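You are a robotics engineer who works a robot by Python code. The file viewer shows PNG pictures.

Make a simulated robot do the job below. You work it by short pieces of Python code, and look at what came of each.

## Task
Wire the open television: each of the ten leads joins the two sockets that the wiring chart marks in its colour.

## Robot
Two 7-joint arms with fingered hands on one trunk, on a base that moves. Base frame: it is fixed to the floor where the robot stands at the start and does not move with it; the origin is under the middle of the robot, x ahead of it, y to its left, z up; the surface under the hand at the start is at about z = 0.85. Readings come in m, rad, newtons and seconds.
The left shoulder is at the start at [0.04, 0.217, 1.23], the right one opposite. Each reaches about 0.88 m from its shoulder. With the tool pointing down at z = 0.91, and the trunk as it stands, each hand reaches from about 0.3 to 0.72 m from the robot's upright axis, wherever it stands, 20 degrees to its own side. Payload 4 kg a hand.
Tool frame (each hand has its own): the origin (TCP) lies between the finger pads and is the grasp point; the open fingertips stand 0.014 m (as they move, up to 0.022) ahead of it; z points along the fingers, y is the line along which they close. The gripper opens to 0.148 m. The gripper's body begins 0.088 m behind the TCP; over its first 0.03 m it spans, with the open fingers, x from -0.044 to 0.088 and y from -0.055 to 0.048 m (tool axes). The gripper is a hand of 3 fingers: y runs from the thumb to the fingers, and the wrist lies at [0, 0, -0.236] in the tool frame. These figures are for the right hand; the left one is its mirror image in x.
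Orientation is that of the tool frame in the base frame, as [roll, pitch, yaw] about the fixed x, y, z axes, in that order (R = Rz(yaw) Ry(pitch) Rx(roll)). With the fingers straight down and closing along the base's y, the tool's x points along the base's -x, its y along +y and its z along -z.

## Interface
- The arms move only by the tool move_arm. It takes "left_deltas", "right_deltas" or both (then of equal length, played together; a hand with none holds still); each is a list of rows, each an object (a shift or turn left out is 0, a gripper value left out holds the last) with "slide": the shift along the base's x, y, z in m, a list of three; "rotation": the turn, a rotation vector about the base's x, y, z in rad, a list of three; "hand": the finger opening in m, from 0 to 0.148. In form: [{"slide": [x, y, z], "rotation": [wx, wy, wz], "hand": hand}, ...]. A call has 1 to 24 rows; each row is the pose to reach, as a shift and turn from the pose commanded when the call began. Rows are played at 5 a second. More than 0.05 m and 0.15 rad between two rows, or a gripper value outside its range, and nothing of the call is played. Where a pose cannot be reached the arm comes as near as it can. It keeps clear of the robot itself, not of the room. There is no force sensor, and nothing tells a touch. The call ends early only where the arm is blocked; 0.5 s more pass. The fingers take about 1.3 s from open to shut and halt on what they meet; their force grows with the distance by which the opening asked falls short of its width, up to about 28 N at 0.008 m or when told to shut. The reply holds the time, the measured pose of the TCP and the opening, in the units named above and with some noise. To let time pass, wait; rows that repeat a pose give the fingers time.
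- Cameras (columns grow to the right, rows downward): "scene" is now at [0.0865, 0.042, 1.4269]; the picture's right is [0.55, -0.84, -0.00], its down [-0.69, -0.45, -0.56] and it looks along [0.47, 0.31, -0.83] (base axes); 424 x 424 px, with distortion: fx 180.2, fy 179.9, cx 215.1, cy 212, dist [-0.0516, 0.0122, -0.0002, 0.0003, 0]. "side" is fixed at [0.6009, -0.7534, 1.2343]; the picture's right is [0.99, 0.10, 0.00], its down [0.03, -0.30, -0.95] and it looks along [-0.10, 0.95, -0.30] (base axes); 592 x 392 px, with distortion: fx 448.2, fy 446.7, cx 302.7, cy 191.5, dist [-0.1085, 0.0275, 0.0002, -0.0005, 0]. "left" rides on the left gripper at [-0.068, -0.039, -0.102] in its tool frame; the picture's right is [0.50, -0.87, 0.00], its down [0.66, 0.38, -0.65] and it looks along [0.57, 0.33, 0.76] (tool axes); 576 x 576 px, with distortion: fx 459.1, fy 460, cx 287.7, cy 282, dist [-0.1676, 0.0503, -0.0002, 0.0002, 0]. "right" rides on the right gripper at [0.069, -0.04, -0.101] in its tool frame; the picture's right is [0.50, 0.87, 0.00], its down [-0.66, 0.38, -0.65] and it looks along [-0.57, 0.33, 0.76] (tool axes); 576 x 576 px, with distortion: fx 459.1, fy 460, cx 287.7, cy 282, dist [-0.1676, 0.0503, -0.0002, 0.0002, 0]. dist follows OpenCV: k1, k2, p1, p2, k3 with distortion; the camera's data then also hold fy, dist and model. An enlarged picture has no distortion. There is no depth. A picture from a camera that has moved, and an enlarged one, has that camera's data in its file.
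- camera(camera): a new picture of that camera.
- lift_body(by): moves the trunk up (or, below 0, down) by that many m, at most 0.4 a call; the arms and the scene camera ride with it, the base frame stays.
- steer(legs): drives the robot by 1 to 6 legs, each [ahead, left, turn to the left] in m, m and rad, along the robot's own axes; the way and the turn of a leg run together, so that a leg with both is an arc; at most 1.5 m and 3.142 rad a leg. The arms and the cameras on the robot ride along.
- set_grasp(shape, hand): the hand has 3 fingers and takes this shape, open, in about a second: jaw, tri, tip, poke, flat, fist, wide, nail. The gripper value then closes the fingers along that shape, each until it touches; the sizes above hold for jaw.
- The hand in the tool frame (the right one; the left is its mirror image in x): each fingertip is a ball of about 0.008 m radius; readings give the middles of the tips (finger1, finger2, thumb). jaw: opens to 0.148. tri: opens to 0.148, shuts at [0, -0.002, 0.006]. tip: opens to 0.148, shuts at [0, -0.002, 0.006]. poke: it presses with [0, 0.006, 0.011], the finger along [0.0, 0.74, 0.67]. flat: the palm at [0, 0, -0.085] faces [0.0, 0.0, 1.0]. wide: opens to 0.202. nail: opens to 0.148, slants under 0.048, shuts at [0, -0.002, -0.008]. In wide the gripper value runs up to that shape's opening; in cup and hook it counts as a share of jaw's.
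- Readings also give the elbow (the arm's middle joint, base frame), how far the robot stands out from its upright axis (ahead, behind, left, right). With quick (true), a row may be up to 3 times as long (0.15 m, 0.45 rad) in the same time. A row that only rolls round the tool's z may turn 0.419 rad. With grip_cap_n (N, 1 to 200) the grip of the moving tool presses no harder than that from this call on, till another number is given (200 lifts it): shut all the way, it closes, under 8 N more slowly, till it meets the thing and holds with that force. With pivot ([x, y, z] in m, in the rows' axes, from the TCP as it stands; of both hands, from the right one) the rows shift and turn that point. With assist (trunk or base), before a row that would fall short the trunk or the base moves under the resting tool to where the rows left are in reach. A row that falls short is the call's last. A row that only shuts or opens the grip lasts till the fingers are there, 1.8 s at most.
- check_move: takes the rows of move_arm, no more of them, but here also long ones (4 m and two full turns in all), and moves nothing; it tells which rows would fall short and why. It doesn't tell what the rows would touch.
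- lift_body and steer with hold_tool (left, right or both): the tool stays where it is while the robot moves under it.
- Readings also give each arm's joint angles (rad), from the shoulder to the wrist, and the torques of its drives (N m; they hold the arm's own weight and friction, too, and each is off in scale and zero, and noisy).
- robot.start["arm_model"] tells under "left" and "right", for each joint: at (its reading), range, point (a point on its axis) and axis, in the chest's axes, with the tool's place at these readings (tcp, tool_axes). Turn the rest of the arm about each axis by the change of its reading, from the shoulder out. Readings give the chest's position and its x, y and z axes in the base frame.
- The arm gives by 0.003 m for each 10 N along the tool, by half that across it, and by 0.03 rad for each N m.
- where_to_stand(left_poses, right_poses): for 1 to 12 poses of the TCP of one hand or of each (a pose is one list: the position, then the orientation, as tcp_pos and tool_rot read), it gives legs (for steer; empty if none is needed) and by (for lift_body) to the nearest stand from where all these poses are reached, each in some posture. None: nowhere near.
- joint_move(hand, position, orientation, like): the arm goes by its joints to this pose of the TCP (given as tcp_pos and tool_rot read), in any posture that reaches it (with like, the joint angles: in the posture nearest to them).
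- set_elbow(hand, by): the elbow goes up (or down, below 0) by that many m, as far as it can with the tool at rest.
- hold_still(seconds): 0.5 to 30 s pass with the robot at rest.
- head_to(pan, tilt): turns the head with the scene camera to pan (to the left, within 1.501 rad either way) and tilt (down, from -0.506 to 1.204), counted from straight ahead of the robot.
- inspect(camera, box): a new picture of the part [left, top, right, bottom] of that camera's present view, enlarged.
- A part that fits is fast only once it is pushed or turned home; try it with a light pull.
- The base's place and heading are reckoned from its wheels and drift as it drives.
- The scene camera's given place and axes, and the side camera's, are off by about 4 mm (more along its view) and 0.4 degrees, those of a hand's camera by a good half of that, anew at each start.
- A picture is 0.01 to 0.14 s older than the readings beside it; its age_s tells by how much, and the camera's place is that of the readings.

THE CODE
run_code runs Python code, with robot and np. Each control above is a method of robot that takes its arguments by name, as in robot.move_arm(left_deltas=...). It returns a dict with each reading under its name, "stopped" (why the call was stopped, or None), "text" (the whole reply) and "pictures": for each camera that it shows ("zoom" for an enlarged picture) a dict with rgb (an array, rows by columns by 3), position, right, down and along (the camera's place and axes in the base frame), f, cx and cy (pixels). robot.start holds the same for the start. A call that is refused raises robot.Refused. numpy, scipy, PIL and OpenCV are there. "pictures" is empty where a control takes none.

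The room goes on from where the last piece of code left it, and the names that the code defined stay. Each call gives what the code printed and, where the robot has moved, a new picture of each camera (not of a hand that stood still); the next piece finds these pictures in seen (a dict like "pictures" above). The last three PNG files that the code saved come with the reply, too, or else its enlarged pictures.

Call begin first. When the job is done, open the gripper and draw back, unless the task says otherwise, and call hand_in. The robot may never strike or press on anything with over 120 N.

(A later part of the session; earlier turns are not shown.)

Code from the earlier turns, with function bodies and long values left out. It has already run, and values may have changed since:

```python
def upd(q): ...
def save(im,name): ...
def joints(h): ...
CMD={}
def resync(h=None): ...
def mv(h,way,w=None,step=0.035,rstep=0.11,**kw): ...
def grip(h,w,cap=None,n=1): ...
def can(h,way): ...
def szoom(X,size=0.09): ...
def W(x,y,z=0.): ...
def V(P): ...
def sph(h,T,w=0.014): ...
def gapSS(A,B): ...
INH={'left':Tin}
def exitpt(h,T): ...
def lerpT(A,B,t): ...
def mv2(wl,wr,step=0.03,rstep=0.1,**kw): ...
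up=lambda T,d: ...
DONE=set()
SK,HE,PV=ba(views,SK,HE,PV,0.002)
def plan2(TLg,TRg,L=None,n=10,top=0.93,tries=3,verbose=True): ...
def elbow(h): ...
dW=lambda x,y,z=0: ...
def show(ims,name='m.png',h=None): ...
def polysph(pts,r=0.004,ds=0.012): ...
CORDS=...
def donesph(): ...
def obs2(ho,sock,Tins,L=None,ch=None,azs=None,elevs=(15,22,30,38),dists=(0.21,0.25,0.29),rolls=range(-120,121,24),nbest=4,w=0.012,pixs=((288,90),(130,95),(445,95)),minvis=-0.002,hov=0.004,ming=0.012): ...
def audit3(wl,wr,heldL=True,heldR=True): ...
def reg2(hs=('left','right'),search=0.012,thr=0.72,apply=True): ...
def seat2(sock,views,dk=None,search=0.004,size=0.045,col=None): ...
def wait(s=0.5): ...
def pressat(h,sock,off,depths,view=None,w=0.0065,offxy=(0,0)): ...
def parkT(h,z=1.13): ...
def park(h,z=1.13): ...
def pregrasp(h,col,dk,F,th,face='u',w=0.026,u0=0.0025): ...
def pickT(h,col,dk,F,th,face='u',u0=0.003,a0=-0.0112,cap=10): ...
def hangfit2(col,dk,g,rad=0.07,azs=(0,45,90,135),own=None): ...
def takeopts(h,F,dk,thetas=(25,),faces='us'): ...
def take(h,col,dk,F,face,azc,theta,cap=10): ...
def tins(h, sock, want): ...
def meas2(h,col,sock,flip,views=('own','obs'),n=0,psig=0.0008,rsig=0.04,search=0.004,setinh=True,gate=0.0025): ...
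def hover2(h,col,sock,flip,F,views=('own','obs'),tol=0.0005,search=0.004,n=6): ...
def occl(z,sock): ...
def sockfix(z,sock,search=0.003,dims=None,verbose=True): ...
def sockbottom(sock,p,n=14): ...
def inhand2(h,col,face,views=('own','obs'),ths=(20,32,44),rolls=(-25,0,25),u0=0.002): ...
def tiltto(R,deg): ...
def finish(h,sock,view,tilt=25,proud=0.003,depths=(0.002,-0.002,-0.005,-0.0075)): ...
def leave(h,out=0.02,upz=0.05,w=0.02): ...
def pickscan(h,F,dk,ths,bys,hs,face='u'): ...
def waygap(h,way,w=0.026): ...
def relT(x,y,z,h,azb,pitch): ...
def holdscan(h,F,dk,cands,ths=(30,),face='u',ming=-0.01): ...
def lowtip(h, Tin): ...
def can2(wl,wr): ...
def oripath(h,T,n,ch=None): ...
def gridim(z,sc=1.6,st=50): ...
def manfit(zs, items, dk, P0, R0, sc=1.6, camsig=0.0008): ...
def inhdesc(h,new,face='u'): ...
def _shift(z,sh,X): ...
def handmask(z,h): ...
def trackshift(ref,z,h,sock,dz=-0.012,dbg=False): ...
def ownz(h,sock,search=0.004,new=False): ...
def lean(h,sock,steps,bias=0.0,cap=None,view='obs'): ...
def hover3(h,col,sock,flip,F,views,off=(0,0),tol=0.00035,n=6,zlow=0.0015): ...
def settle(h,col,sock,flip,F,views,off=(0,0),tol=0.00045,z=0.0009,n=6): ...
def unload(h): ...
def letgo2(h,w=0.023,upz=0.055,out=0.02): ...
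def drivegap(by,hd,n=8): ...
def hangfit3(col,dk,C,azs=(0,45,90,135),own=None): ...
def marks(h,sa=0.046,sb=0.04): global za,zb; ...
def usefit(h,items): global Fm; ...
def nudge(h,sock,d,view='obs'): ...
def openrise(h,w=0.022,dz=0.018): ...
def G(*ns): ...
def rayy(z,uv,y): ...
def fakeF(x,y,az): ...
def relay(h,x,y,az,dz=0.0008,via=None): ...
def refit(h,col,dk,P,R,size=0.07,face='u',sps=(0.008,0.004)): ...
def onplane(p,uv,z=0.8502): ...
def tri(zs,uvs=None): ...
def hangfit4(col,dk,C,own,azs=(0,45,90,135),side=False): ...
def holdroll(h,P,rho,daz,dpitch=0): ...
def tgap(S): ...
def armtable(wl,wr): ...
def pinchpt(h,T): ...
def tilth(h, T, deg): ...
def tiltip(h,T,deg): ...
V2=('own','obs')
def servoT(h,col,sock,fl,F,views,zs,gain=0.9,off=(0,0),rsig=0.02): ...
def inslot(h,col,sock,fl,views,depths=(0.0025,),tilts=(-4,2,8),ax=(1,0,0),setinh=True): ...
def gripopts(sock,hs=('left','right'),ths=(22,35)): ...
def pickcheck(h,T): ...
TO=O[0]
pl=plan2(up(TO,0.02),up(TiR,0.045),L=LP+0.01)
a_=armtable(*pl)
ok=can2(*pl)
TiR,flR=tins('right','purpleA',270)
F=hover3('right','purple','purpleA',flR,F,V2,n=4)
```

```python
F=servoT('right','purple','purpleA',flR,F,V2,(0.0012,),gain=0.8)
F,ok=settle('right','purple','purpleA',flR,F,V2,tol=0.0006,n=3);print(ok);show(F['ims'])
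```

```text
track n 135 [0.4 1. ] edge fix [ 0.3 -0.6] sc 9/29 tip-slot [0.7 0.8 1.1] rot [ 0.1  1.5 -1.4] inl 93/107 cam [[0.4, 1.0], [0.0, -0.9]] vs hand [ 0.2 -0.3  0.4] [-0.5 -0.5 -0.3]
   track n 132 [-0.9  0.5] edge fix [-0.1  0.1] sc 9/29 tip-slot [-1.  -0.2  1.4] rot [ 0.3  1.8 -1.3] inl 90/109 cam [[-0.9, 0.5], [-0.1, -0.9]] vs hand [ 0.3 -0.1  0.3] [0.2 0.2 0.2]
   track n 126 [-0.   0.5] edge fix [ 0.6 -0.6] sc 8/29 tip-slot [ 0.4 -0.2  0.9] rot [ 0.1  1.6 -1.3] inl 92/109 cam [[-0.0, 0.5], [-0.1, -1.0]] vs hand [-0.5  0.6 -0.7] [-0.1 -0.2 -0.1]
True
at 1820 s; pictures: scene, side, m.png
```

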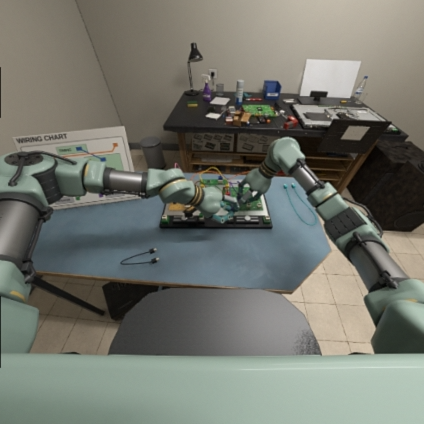

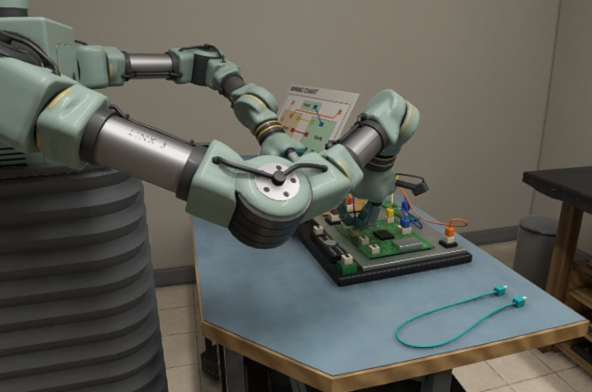

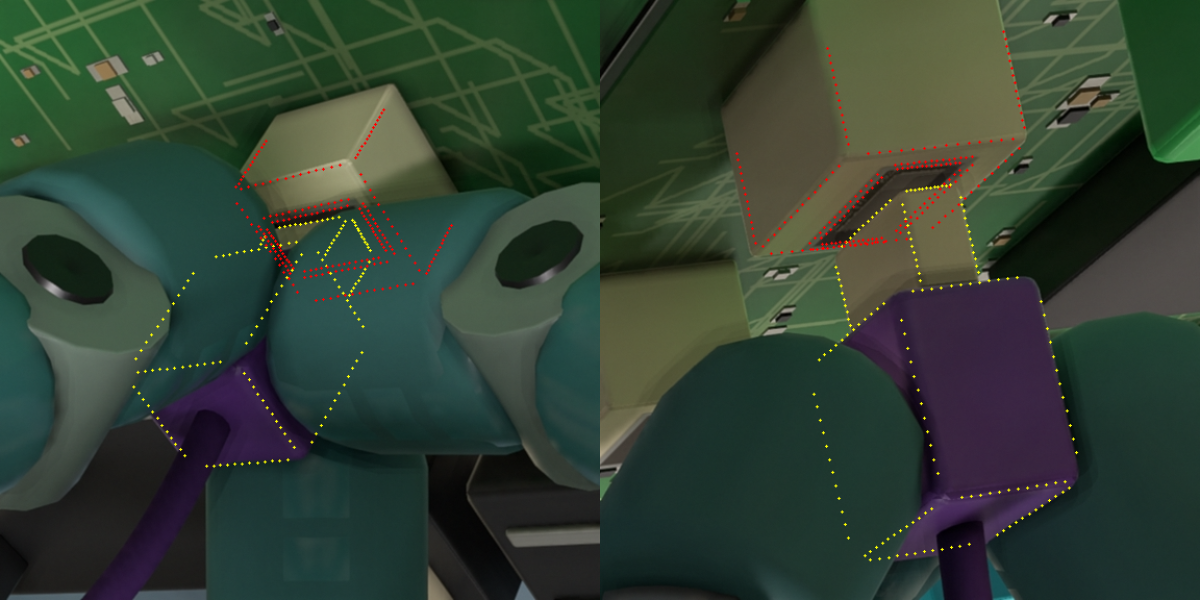

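```python
resync('right');ims=[nudge('right','purpleA',(-0.0005,0.0002,-0.002)),nudge('right','purpleA',(0,0,-0.0013))];F=meas2('right','purple','purpleA',flR,V2,rsig=0.04);show(ims+F['ims'][:1])
```

```text
tool above seat 7.2 true lag -0.4 lat [-0.1  1.8]
tool above seat 6.6 true lag 0.3 lat [ 0.4 -0. ]
   track n 128 [0.4 0.2] edge fix [-0.6 -0.5] sc 5/29 tip-slot [-0.2  1.1 -1.3] rot [ 1.8  4.  -0.9] inl 84/100 cam [[0.4, 0.2], [-0.5, -0.5]] vs hand [-0.1 -0.1  0.7] [1.6 2.4 0.4]
at 1823 s; pictures: scene, side, m.png
```

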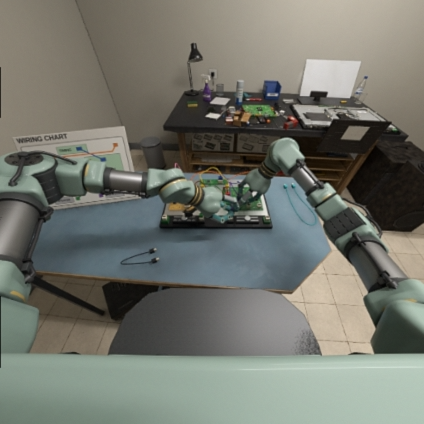

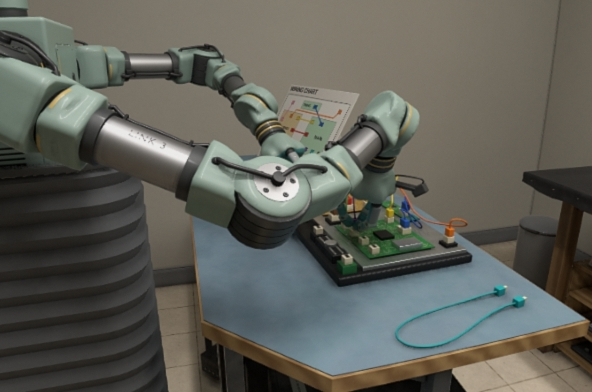

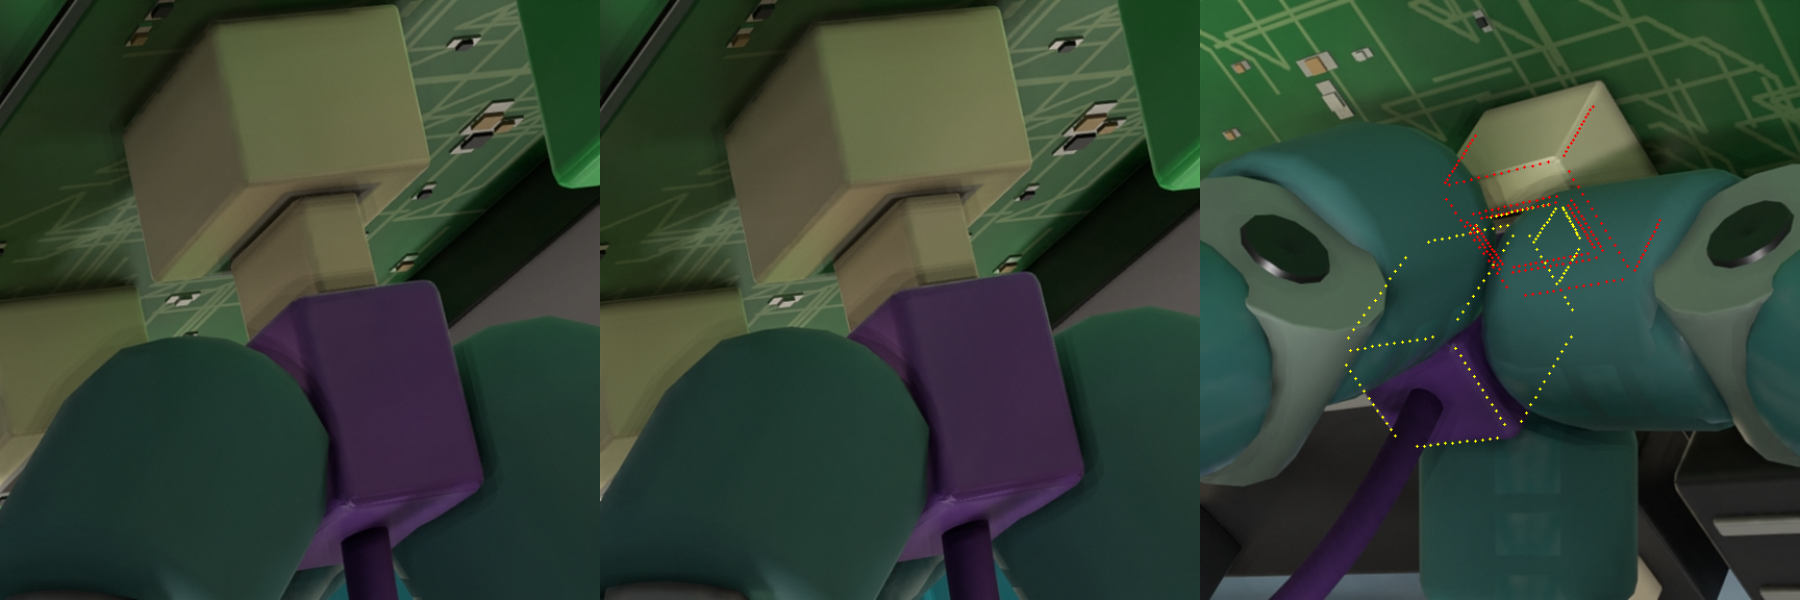

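```python
ims=[nudge('right','purpleA',(-0.0002,-0.0003,-0.0015))]+lean('right','purpleA',(0.0015,0.0015,0.0015,0.0013));show(ims)
```

```text
tool above seat 6.4 true lag 1.1 lat [-0.1  1.4]
tool above seat 6.0 true lag 2.2 lat [-0.   1.1] [4.7 1.5 2.5]
tool above seat 4.5 true lag 2.2 lat [-0.2  0.6] [4.7 1.5 2.5]
tool above seat 4.1 true lag 3.3 lat [-0.3  0.7] [4.7 1.5 2.5]
tool above seat 3.9 true lag 4.4 lat [-0.   1.7] [3.7 2.  0.5]
at 1828 s; pictures: scene, right, side, m.png
```

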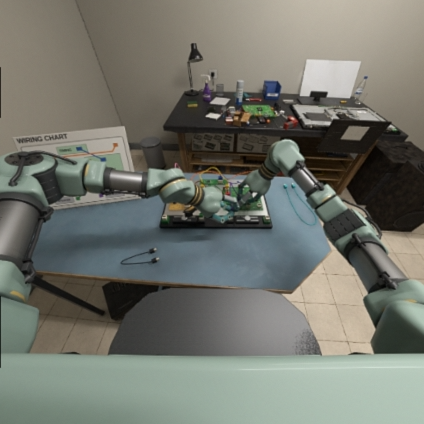

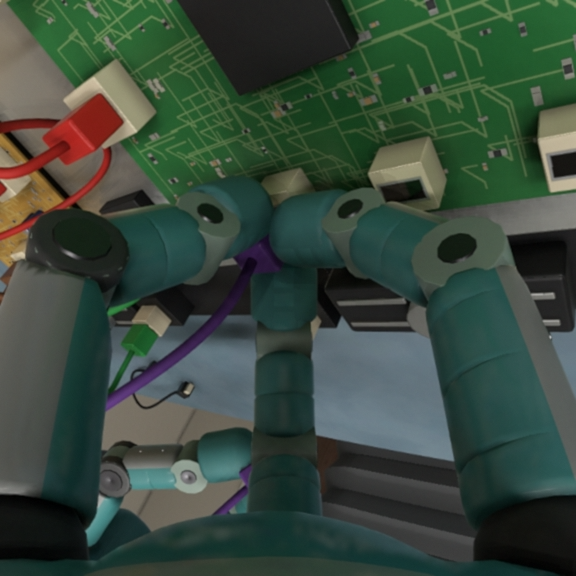

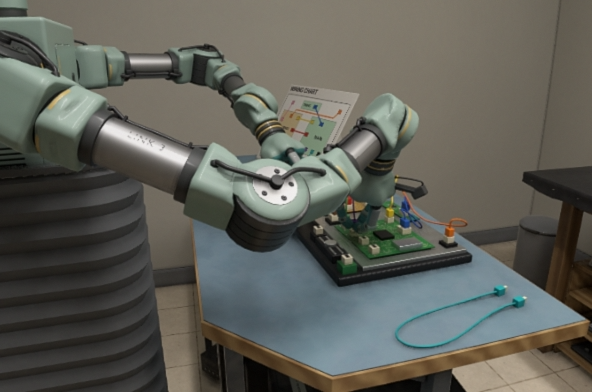

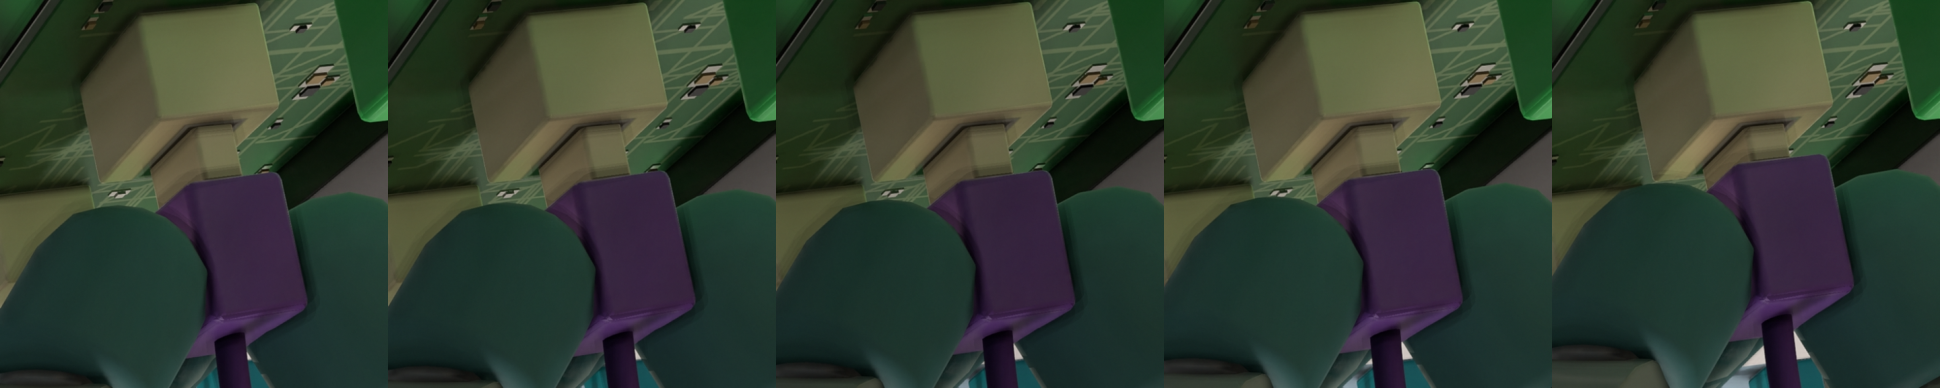

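```python
ims=lean('right','purpleA',(0.0013,0.0013,0.0013));show(ims)
```

```text
tool above seat 1.2 true lag 3.0 lat [0.3 0.4] [3.7 2.  0.5]
tool above seat -0.5 true lag 2.6 lat [-0.6  0.5] [3.7 2.  0.5]
tool above seat -2.6 true lag 1.8 lat [0.2 0.9] [3.7 2.  0.5]
at 1831 s; pictures: scene, right, side, m.png
```

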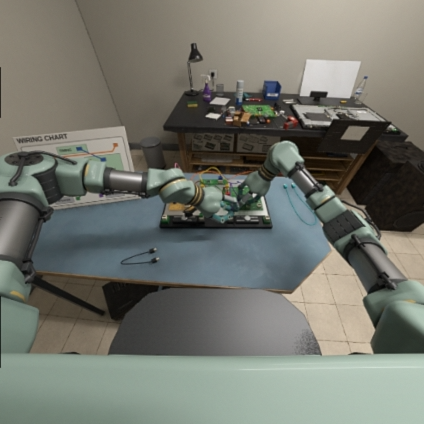

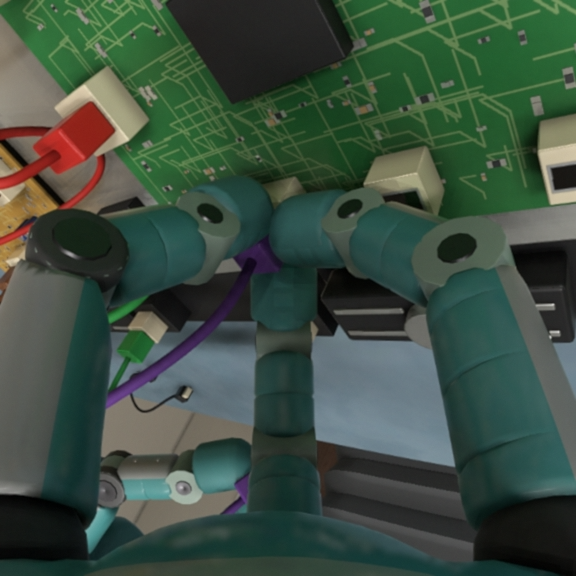

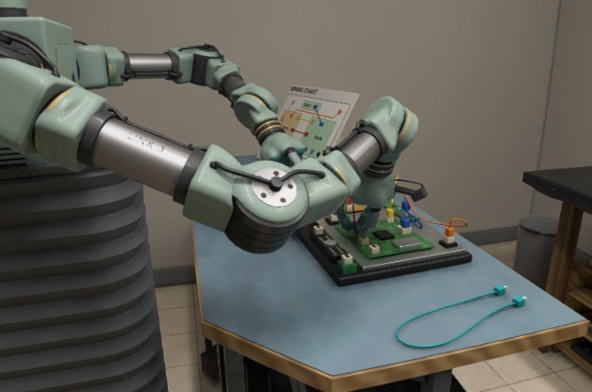

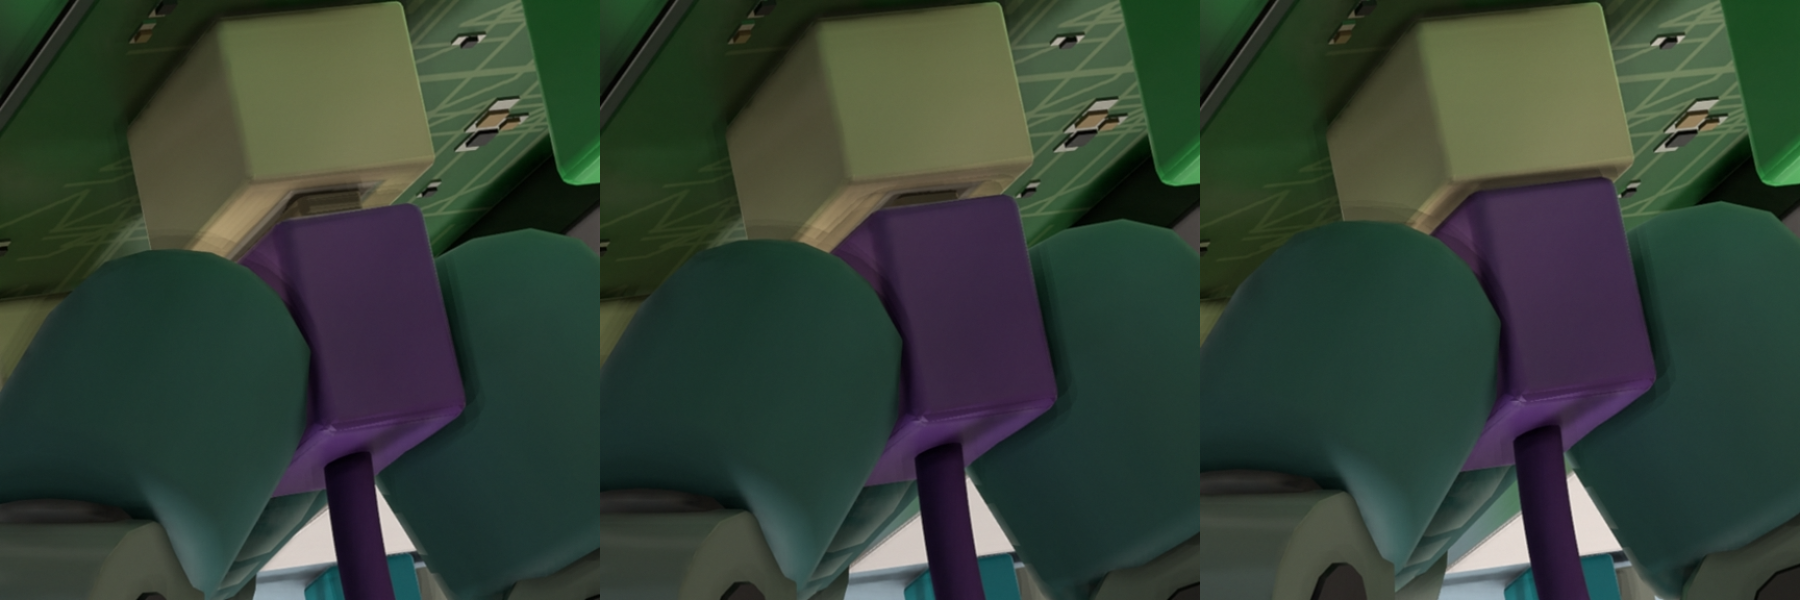

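```python
ims=lean('right','purpleA',(0.0015,0.0015))
letgo2('right',out=0.025)
S=seat2('purpleA',['left'],size=0.035,search=0.002);show(ims+S['ims']+S['raw'])
```

```text
tool above seat -2.2 true lag 3.7 lat [0.9 0.5] [3.2 2.1 1.1]
tool above seat -2.4 true lag 5.0 lat [1.1 0.4] [3.2 2.1 1.1]
seat purpleA [-2.   3.3  1.5] tilt [-1.3  0.6  1.3] inl 56/72 [[-0.8, -1.8]]
at 1838 s; pictures: scene, right, side, m.png
```

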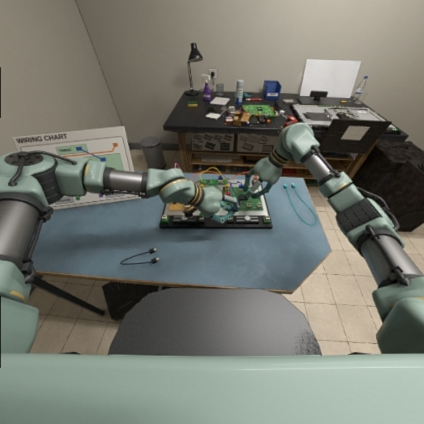

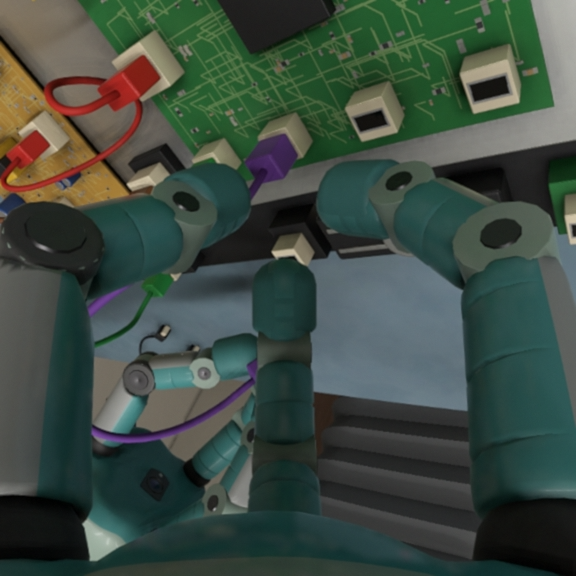

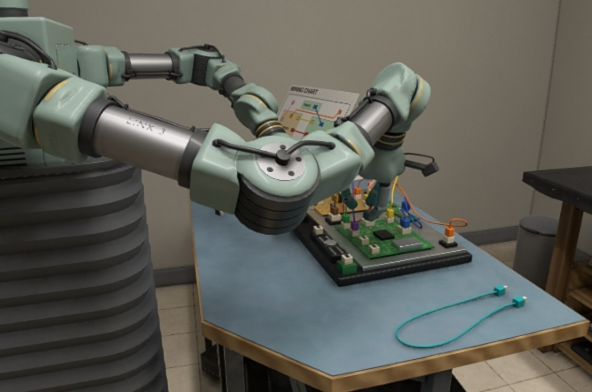

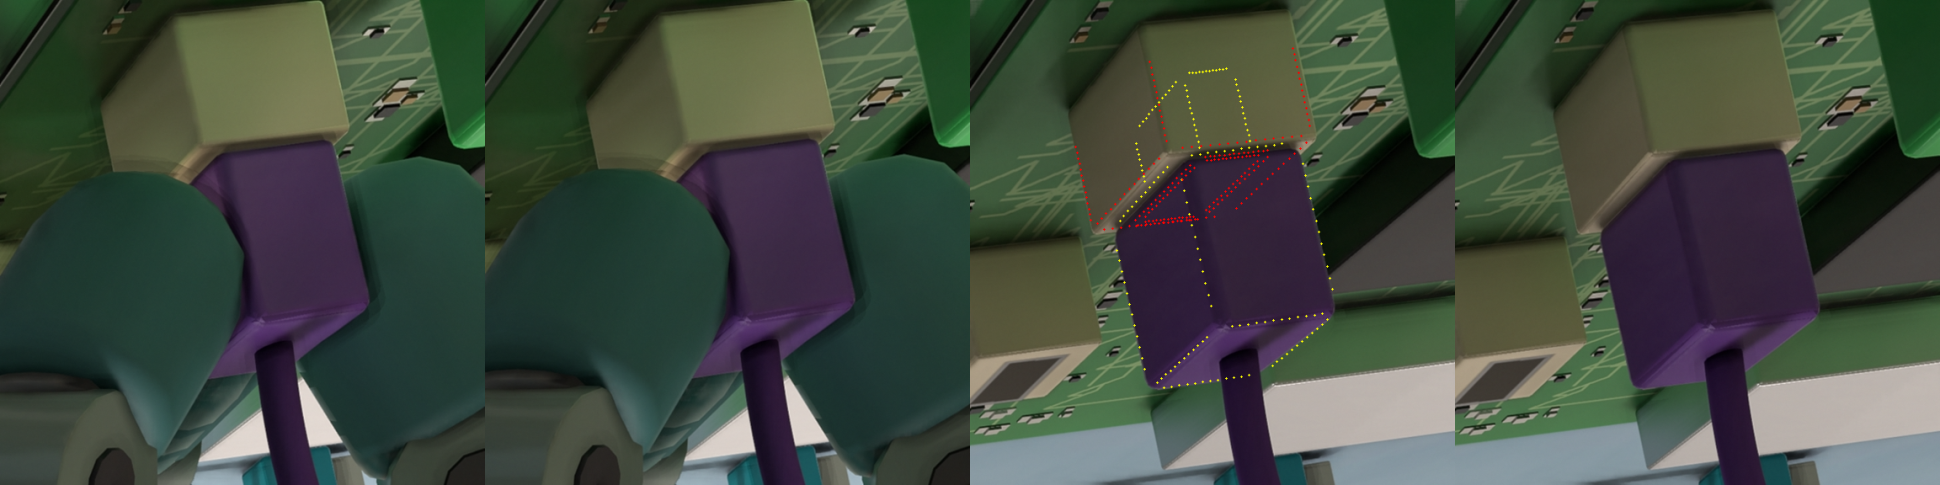

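```python
DONE.add('purpleA')
P0,R0=CMD['right'];mv('right',[(P0+dW(-0.01,-0.04,0.02),R0)],step=0.01,verbose=False);grip('right',0.012,cap=10)
CORDS['purple']=polysph([[.591,-.195,.913],[.592,-.197,.95],[.58,-.195,.985],[.555,-.185,.99],[.535,-.172,.96],[.528,-.165,.93]],0.004)
TiL,flL=tins('left','purpleB',90)
def whotouch(h,T,col):
    S_=sph(h,T,0.012);C=CORDS[col];d=np.linalg.norm(S_[0][:,None]-C[0][None],axis=2)-S_[1][:,None]-C[1][None];i,j=np.unravel_index(d.argmin(),d.shape);print(col,'sphere',i,V(S_[0][i]).round(3),S_[1][i],'cord',V(C[0][j]).round(3),round(float(d.min()),3))
whotouch('left',TiL,'brown');whotouch('left',TiL,'green')
Cp=CORDS.pop('purple')
O=obs2('right','purpleB',TiL,azs=range(200,256,8),elevs=(18,24,30),dists=(0.21,0.24),nbest=8)
CORDS['purple']=Cp
print([round(float(gapSS(sph('right',T,0.012),Cp)),3) for T in O],joints('right').round(2))
```

```text
left purpleB flip 1 z [-0.04 -0.53 -0.85] cords {'brown': -0.01, 'green': -0.005, 'purple': 0.007} plugs 0.021
brown sphere 31 [ 0.612 -0.052  0.974] 0.02 cord [ 0.618 -0.048  0.986] -0.01
green sphere 17 [ 0.532 -0.07   0.98 ] 0.022 cord [ 0.546 -0.066  0.965] -0.005
1199 candidates
sc -0.57 az 224 el 24 D 0.21 roll 24 vis 10.2 gap 0.038 cord 0.100 need 0.000 (288, 90) [ 0.495 -0.218  0.971] [ 0.8  0.8 -0.8  2.2  1.4 -1.2 -0.1]
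sc -0.51 az 216 el 24 D 0.21 roll 72 vis 9.5 gap 0.056 cord 0.114 need 0.000 (288, 90) [ 0.492 -0.24   0.946] [ 0.7  1.  -1.   2.1  1.3 -0.6  0.5]
sc -0.46 az 216 el 24 D 0.21 roll 48 vis 9.5 gap 0.045 cord 0.108 need 0.000 (288, 90) [ 0.492 -0.228  0.961] [ 0.7  0.9 -0.8  2.2  1.3 -1.   0.3]
sc -0.31 az 216 el 24 D 0.21 roll 24 vis 9.5 gap 0.035 cord 0.104 need 0.000 (288, 90) [ 0.487 -0.213  0.971] [ 0.7  0.8 -0.8  2.3  1.3 -1.4  0.2]
sc -0.25 az 200 el 24 D 0.21 roll -120 vis 8.1 gap 0.045 cord 0.122 need 0.000 (288, 90) [ 0.429 -0.154  0.912] [ 0.3  0.4 -1.2  2.3 -0.3 -1.8 -1.6]
sc -0.22 az 208 el 24 D 0.21 roll 72 vis 8.8 gap 0.053 cord 0.119 need 0.000 (288, 90) [ 0.482 -0.234  0.946] [ 0.5  0.9 -0.7  2.2  1.  -0.9  0.8]
sc -0.21 az 208 el 24 D 0.21 roll 96 vis 8.8 gap 0.062 cord 0.125 need 0.000 (288, 90) [ 0.476 -0.239  0.929] [ 0.4  1.  -0.8  2.2  0.8 -0.5  1.2]
sc -0.18 az 200 el 24 D 0.21 roll -96 vis 8.1 gap 0.033 cord 0.110 need 0.000 (288, 90) [ 0.434 -0.146  0.929] [ 0.4  0.3 -1.2  2.3  0.  -2.1 -1.2]
[0.039, 0.059, 0.05, 0.042, 0.079, 0.06, 0.068, 0.074] [ 1.16  0.55 -0.82  1.35  2.17 -2.1  -2.28]
at 1842 s; pictures: scene, right, side
```

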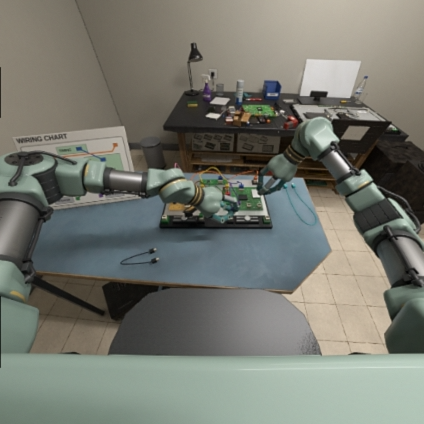

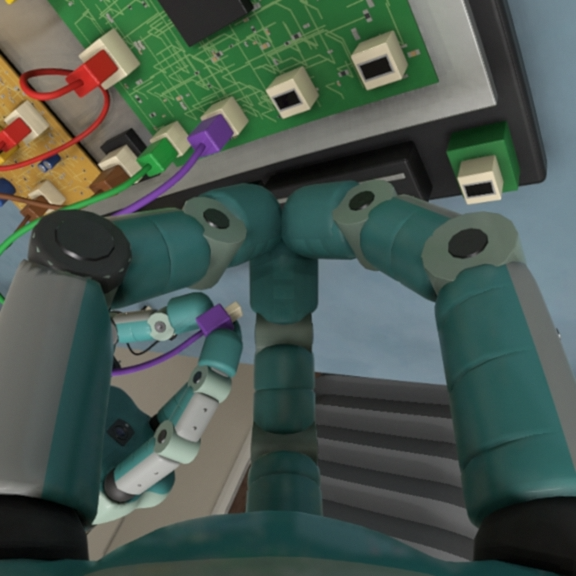

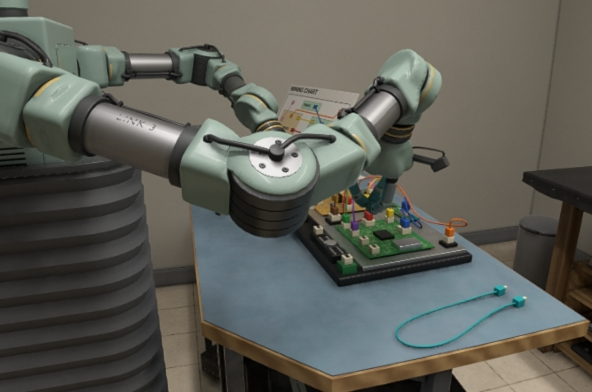

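```python
F=inhand2('left','purple','u',views=('own','obs'),ths=(20,28,36),rolls=(-10,0,10));show(F['ims']);print(lowtip('left',F['new']).tolist())
INH['left']=F['new'];TiL,flL=tins('left','purpleB',90)
T0=CMD['left'];T1=up(TiL,0.07)
way=[(T0[0]+(T1[0]-T0[0])*t+dW(-0.015,0,0.02)*np.sin(np.pi*t),lerpT(T0,T1,t)[1]) for t in(0.25,0.5,0.75,1)]
ok=can('left',way);print(ok);waygap('left',way,0.012)
for k in('brown','green'):print(k,[round(float(gapSS(sph('left',T,0.012),CORDS[k])),3) for T in way+[up(TiL,0.04),up(TiL,0.02)]])
print([round(float(np.linalg.norm(exitpt('left',T)-SK['purpleA']-[0,0,0.04])),3) for T in way])
```

```text
[91, 91, 88, 87, 87, 86] vs nominal30: dP(a,u,s) [ 0.4  2.8 -0.7] dR [-0.3 -0.6  2.8] theta 33
[[-6.2, 11.3, 0.6], [-10.8, 0.6, -12.1], [-9.3, 0.5, 10.8]]
left purpleB flip 1 z [-0.01 -0.54 -0.84] cords {'brown': -0.01, 'green': -0.005, 'purple': 0.008} plugs 0.022
(True, 'every row is in reach')
chart 0.300 table 0.109 other 0.086 [ 1.7   0.33 -1.89  1.48 -1.32  0.96  0.15]
brown [0.07, 0.052, 0.036, 0.035, 0.005, -0.012]
green [0.03, 0.037, 0.037, 0.019, 0.01, 0.005]
[0.108, 0.118, 0.115, 0.102]
at 1842 s; pictures: scene, side, m.png
```

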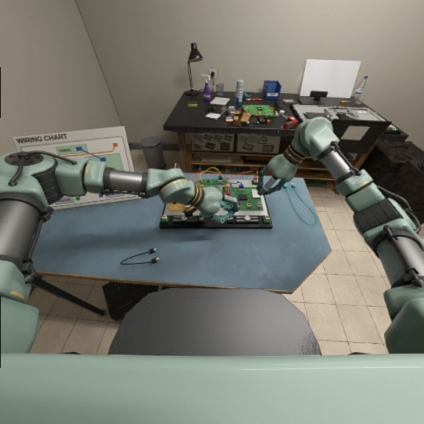

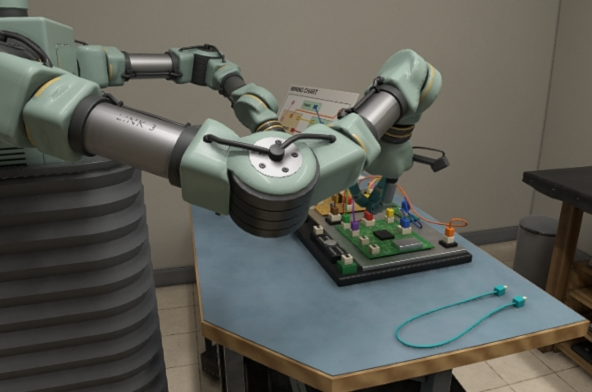

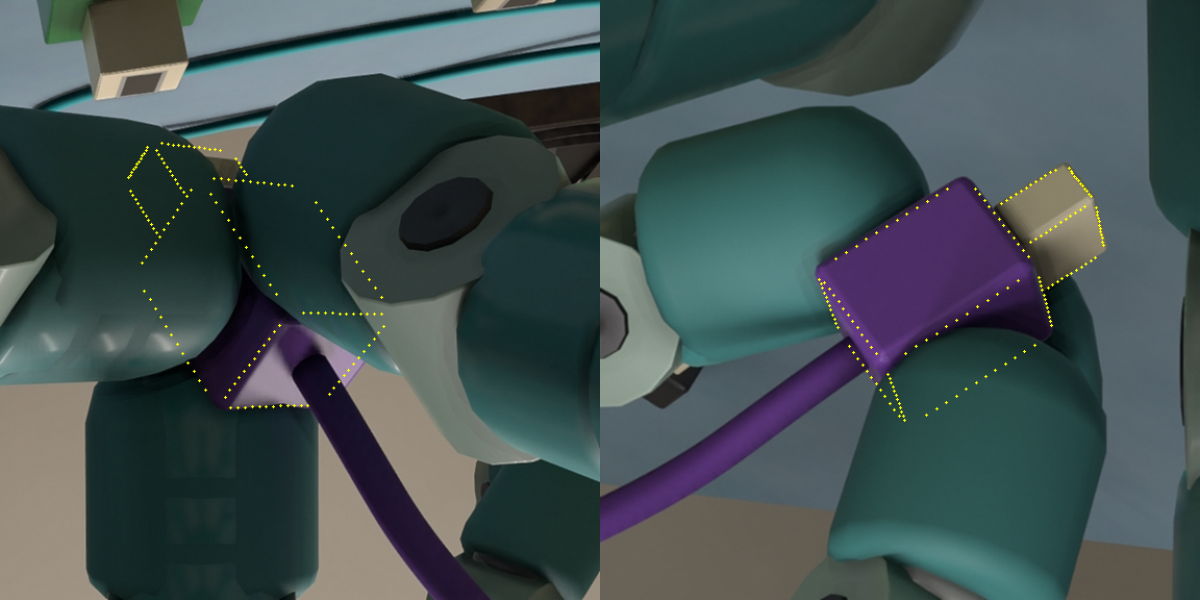

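```python
mv('left',way,step=0.02,rstep=0.08,verbose=False);wait(0.8);print(joints('left').round(2))
TO=O[2]
pl=plan2(up(TiL,0.045),TO)
if pl:
    g=audit3(*pl,heldR=False);a_=armtable(*pl);print(a_)
    if g>0.015 and min(a_.values())>0.02:
        mv2(*pl,step=0.02,rstep=0.08,verbose=False);wait(1.0);reg2();print(joints('right').round(2))
```

```text
[ 1.69  0.33 -1.87  1.5  -1.35  0.96  0.17]
plan2 cost 0.07 hh 0.048 cord 0.219 tv 0.016 True
full gap 0.043 (start 0.083) min|j6| 0.92 cords -0.011 chart 0.272 [ 1.6  0.3 -1.9  1.5 -1.4  0.9  0.2] [ 0.6  0.8 -0.7  2.2  1.3 -1.1  0.3]
{'left': np.float64(0.15010000000000004), 'right': np.float64(0.10157344398386395)}
reg2 ['l:blackB', 'l:purpleB', 'r:purpleB'] shift [-0.7 -1.5] yaw -0.24 res 1.1
[ 0.58  0.85 -0.66  2.19  1.36 -1.16  0.32]
at 1857 s; pictures: scene, right, left, side
```

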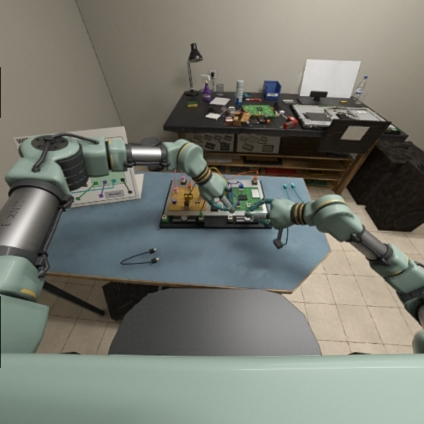

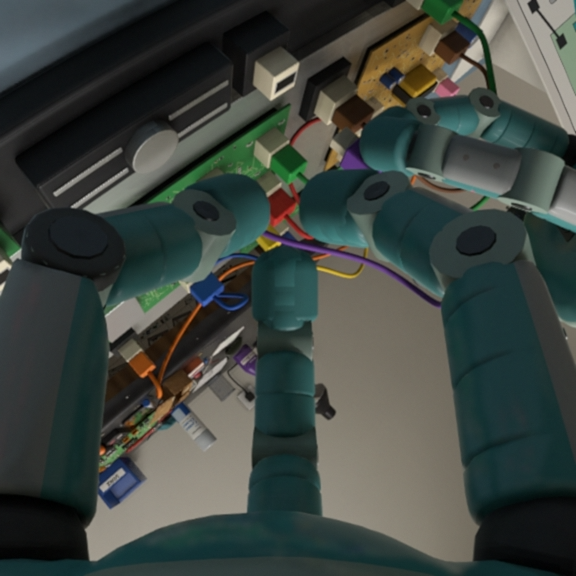

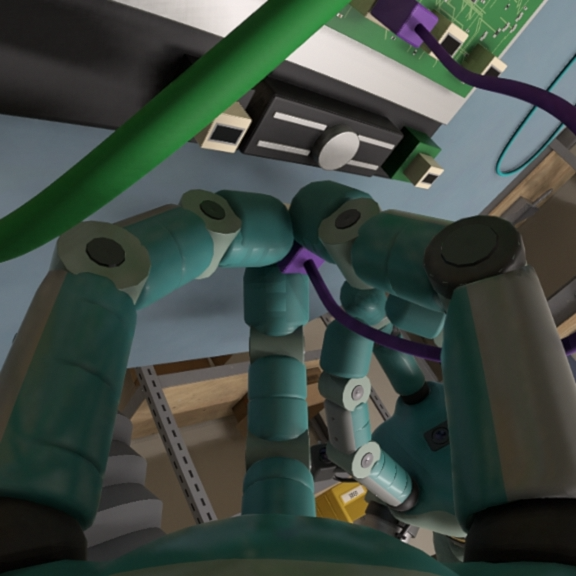

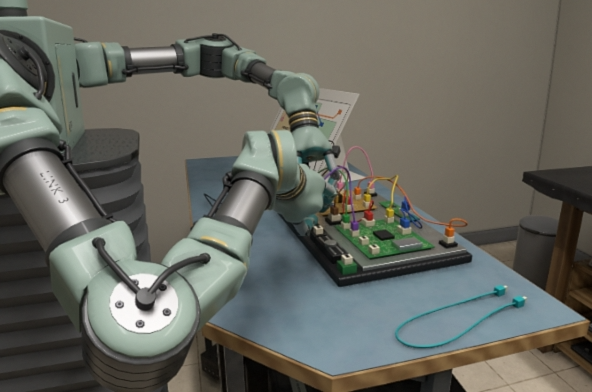

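```python
TiL,flL=tins('left','purpleB',90)
mv('left',[up(TiL,0.03),up(TiL,0.018)],step=0.006,rstep=0.04,verbose=False);wait(0.8)
F=meas2('left','purple','purpleB',flL,V2,new=True,gate=0.004,psig=0.0012,rsig=0.03);show(F['ims']);save(szoom(W(0.58,-0.1,0.96),0.15)['rgb'],'a.png')
```

```text
left purpleB flip 1 z [-0.01 -0.54 -0.84] cords {'brown': -0.01, 'green': -0.005, 'purple': 0.008} plugs 0.022
tip-slot [ 0.1 -4.   8.5] rot [-3.8  1.8 -1.2] inl 92/108 cam [[-1.2, 0.7], [-0.9, -0.6]] vs hand [ 0.2 -0.1 -0. ] [-3.9  1.7 -0.8]
at 1860 s; pictures: scene, left, side, m.png, a.png
```

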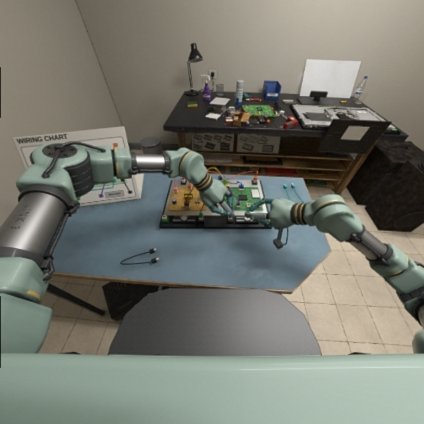

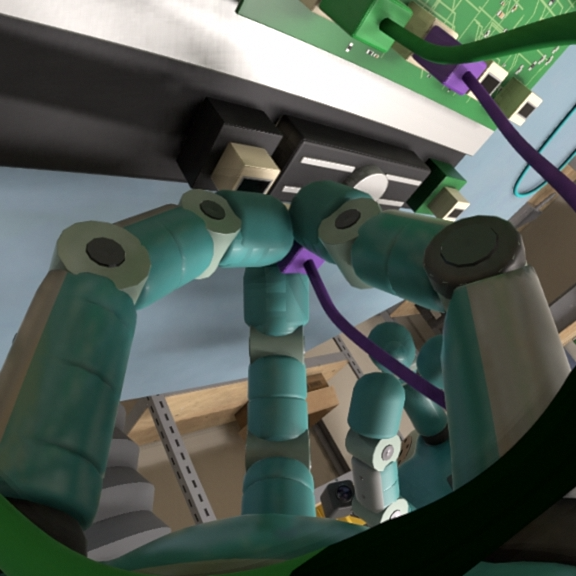

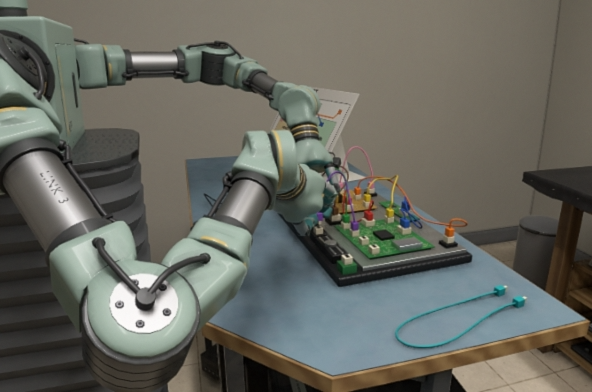

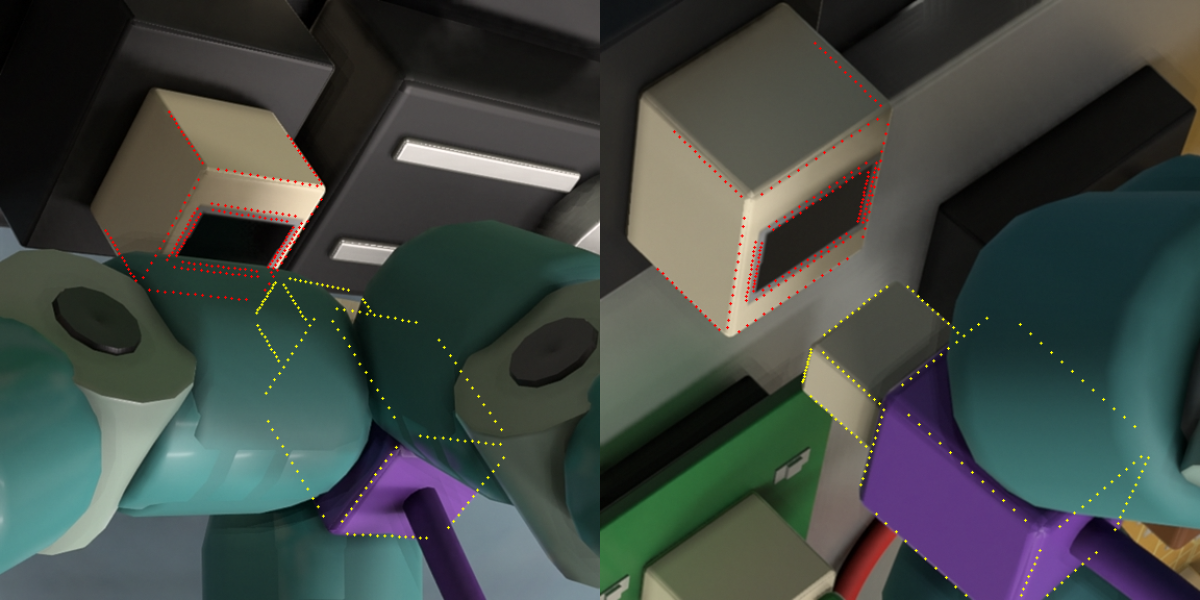

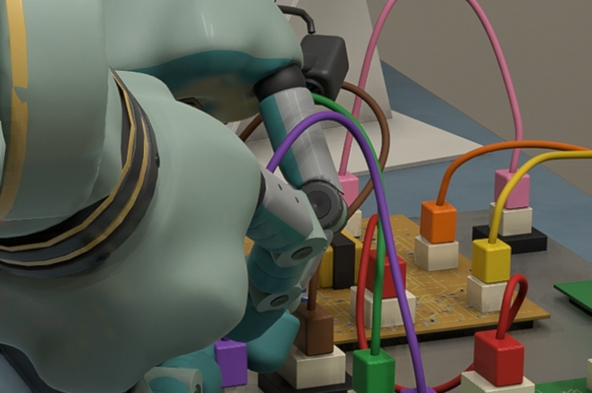

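```python
F=hover3('left','purple','purpleB',flL,F,V2,n=3);
F,ok=settle('left','purple','purpleB',flL,F,V2,tol=0.0006,n=3);print(ok);show(F['ims'])
```

```text
track n 13 [-0.8  0.9] edge fix [0.3 0.1] sc 27/27 tip-slot [0.5 1.3 5. ] rot [-0.3 -0.5 -0.3] inl 93/110 cam [[-0.6, 0.9], [-0.9, -0.6]] vs hand [ 0.  -0.4 -0.6] [ 0.6 -0.8 -0.1]
   track n 9 [0.1 0.6] edge fix [0.4 0.1] sc 19/27 tip-slot [1.4 1.6 2.2] rot [ 0.3 -1.   0.3] inl 108/125 cam [[0.3, 0.7], [-0.8, -0.7]] vs hand [0.7 0.6 0.1] [ 0.5 -0.5  0.7]
   track n 8 [0.6 1.1] edge fix [0.4 0.2] sc 26/27 tip-slot [-0.5 -1.1  3.3] rot [-0.4 -0.7  0.1] inl 92/109 cam [[0.8, 1.2], [-0.7, -1.5]] vs hand [-0.5 -1.1  0.1] [-0.8  0.3 -0.2]
   track n 6 [0.5 1.5] edge fix [0.3 0.2] sc 13/27 tip-slot [ 0.1 -0.6 -0.3] rot [-1.4 -2.7 -0.6] inl 102/117 cam [[0.5, 1.5], [-1.0, -0.7]] vs hand [-0.1  0.   0.2] [-0.9 -1.9 -0.7]
True
at 1864 s; pictures: scene, left, side, m.png
```

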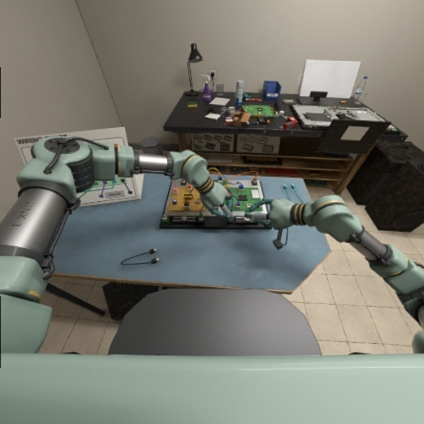

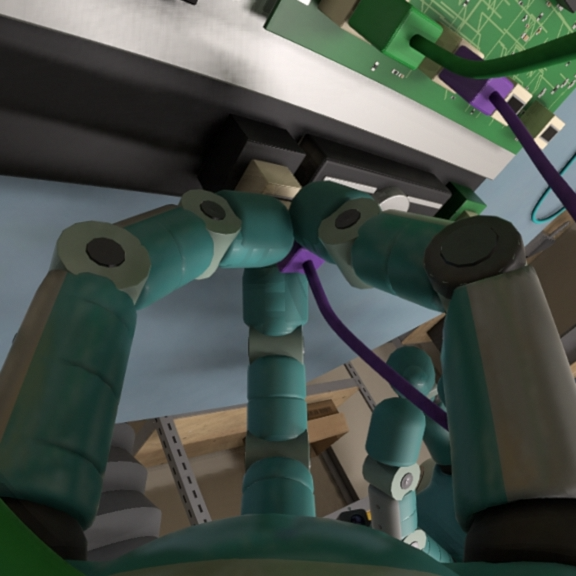

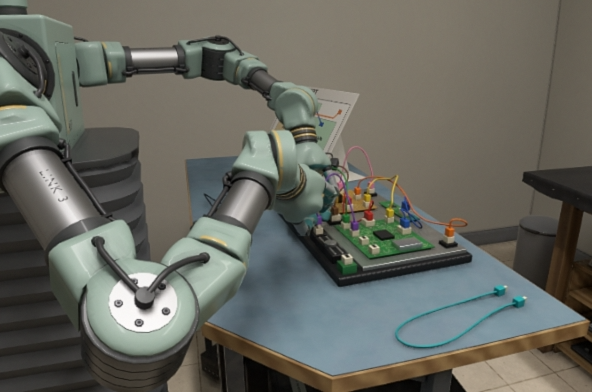

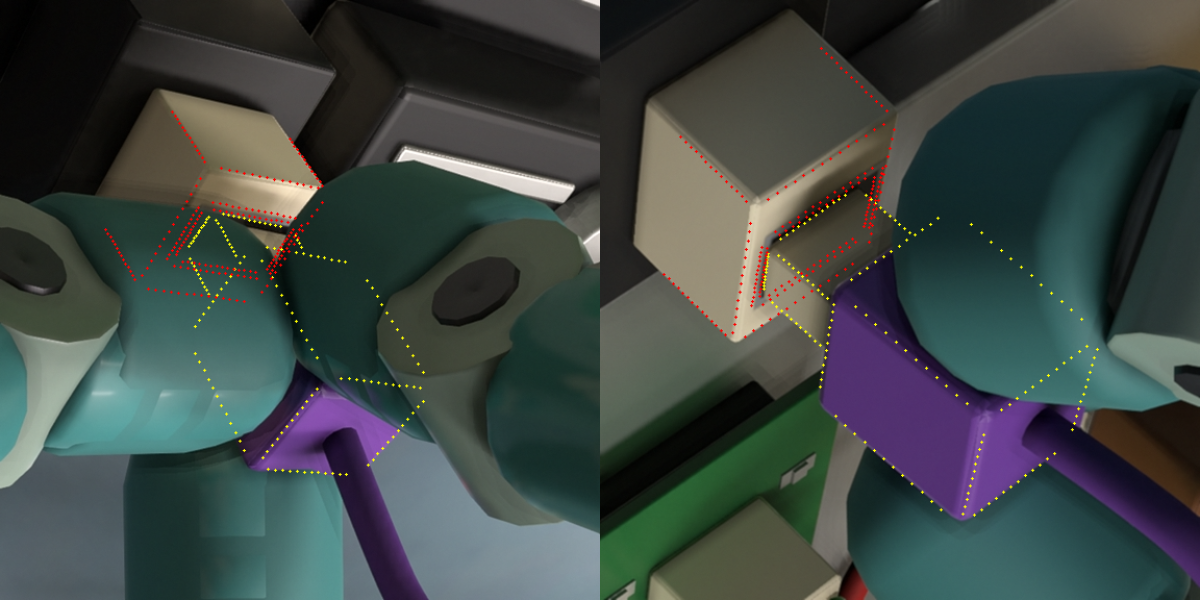

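```python
resync('left');ims=[nudge('left','purpleB',(0,0.0007,-0.0008)),nudge('left','purpleB',(0,0,-0.0013))];F=meas2('left','purple','purpleB',flL,V2,rsig=0.04);show(ims+F['ims'][:1])
```

```text
tool above seat 7.5 true lag 0.8 lat [0.1 0.4]
tool above seat 5.8 true lag 0.4 lat [1.2 0.3]
   track failed 5
tip-slot [ 0.   0.2 -1.2] rot [-2.2 -2.3 -0.6] inl 83/112 cam [[0.5, 0.9], [-0.9, -0.6]] vs hand [0.4 0.4 1.2] [-0.8  0.2  0.1]
at 1866 s; pictures: scene, side, m.png
```

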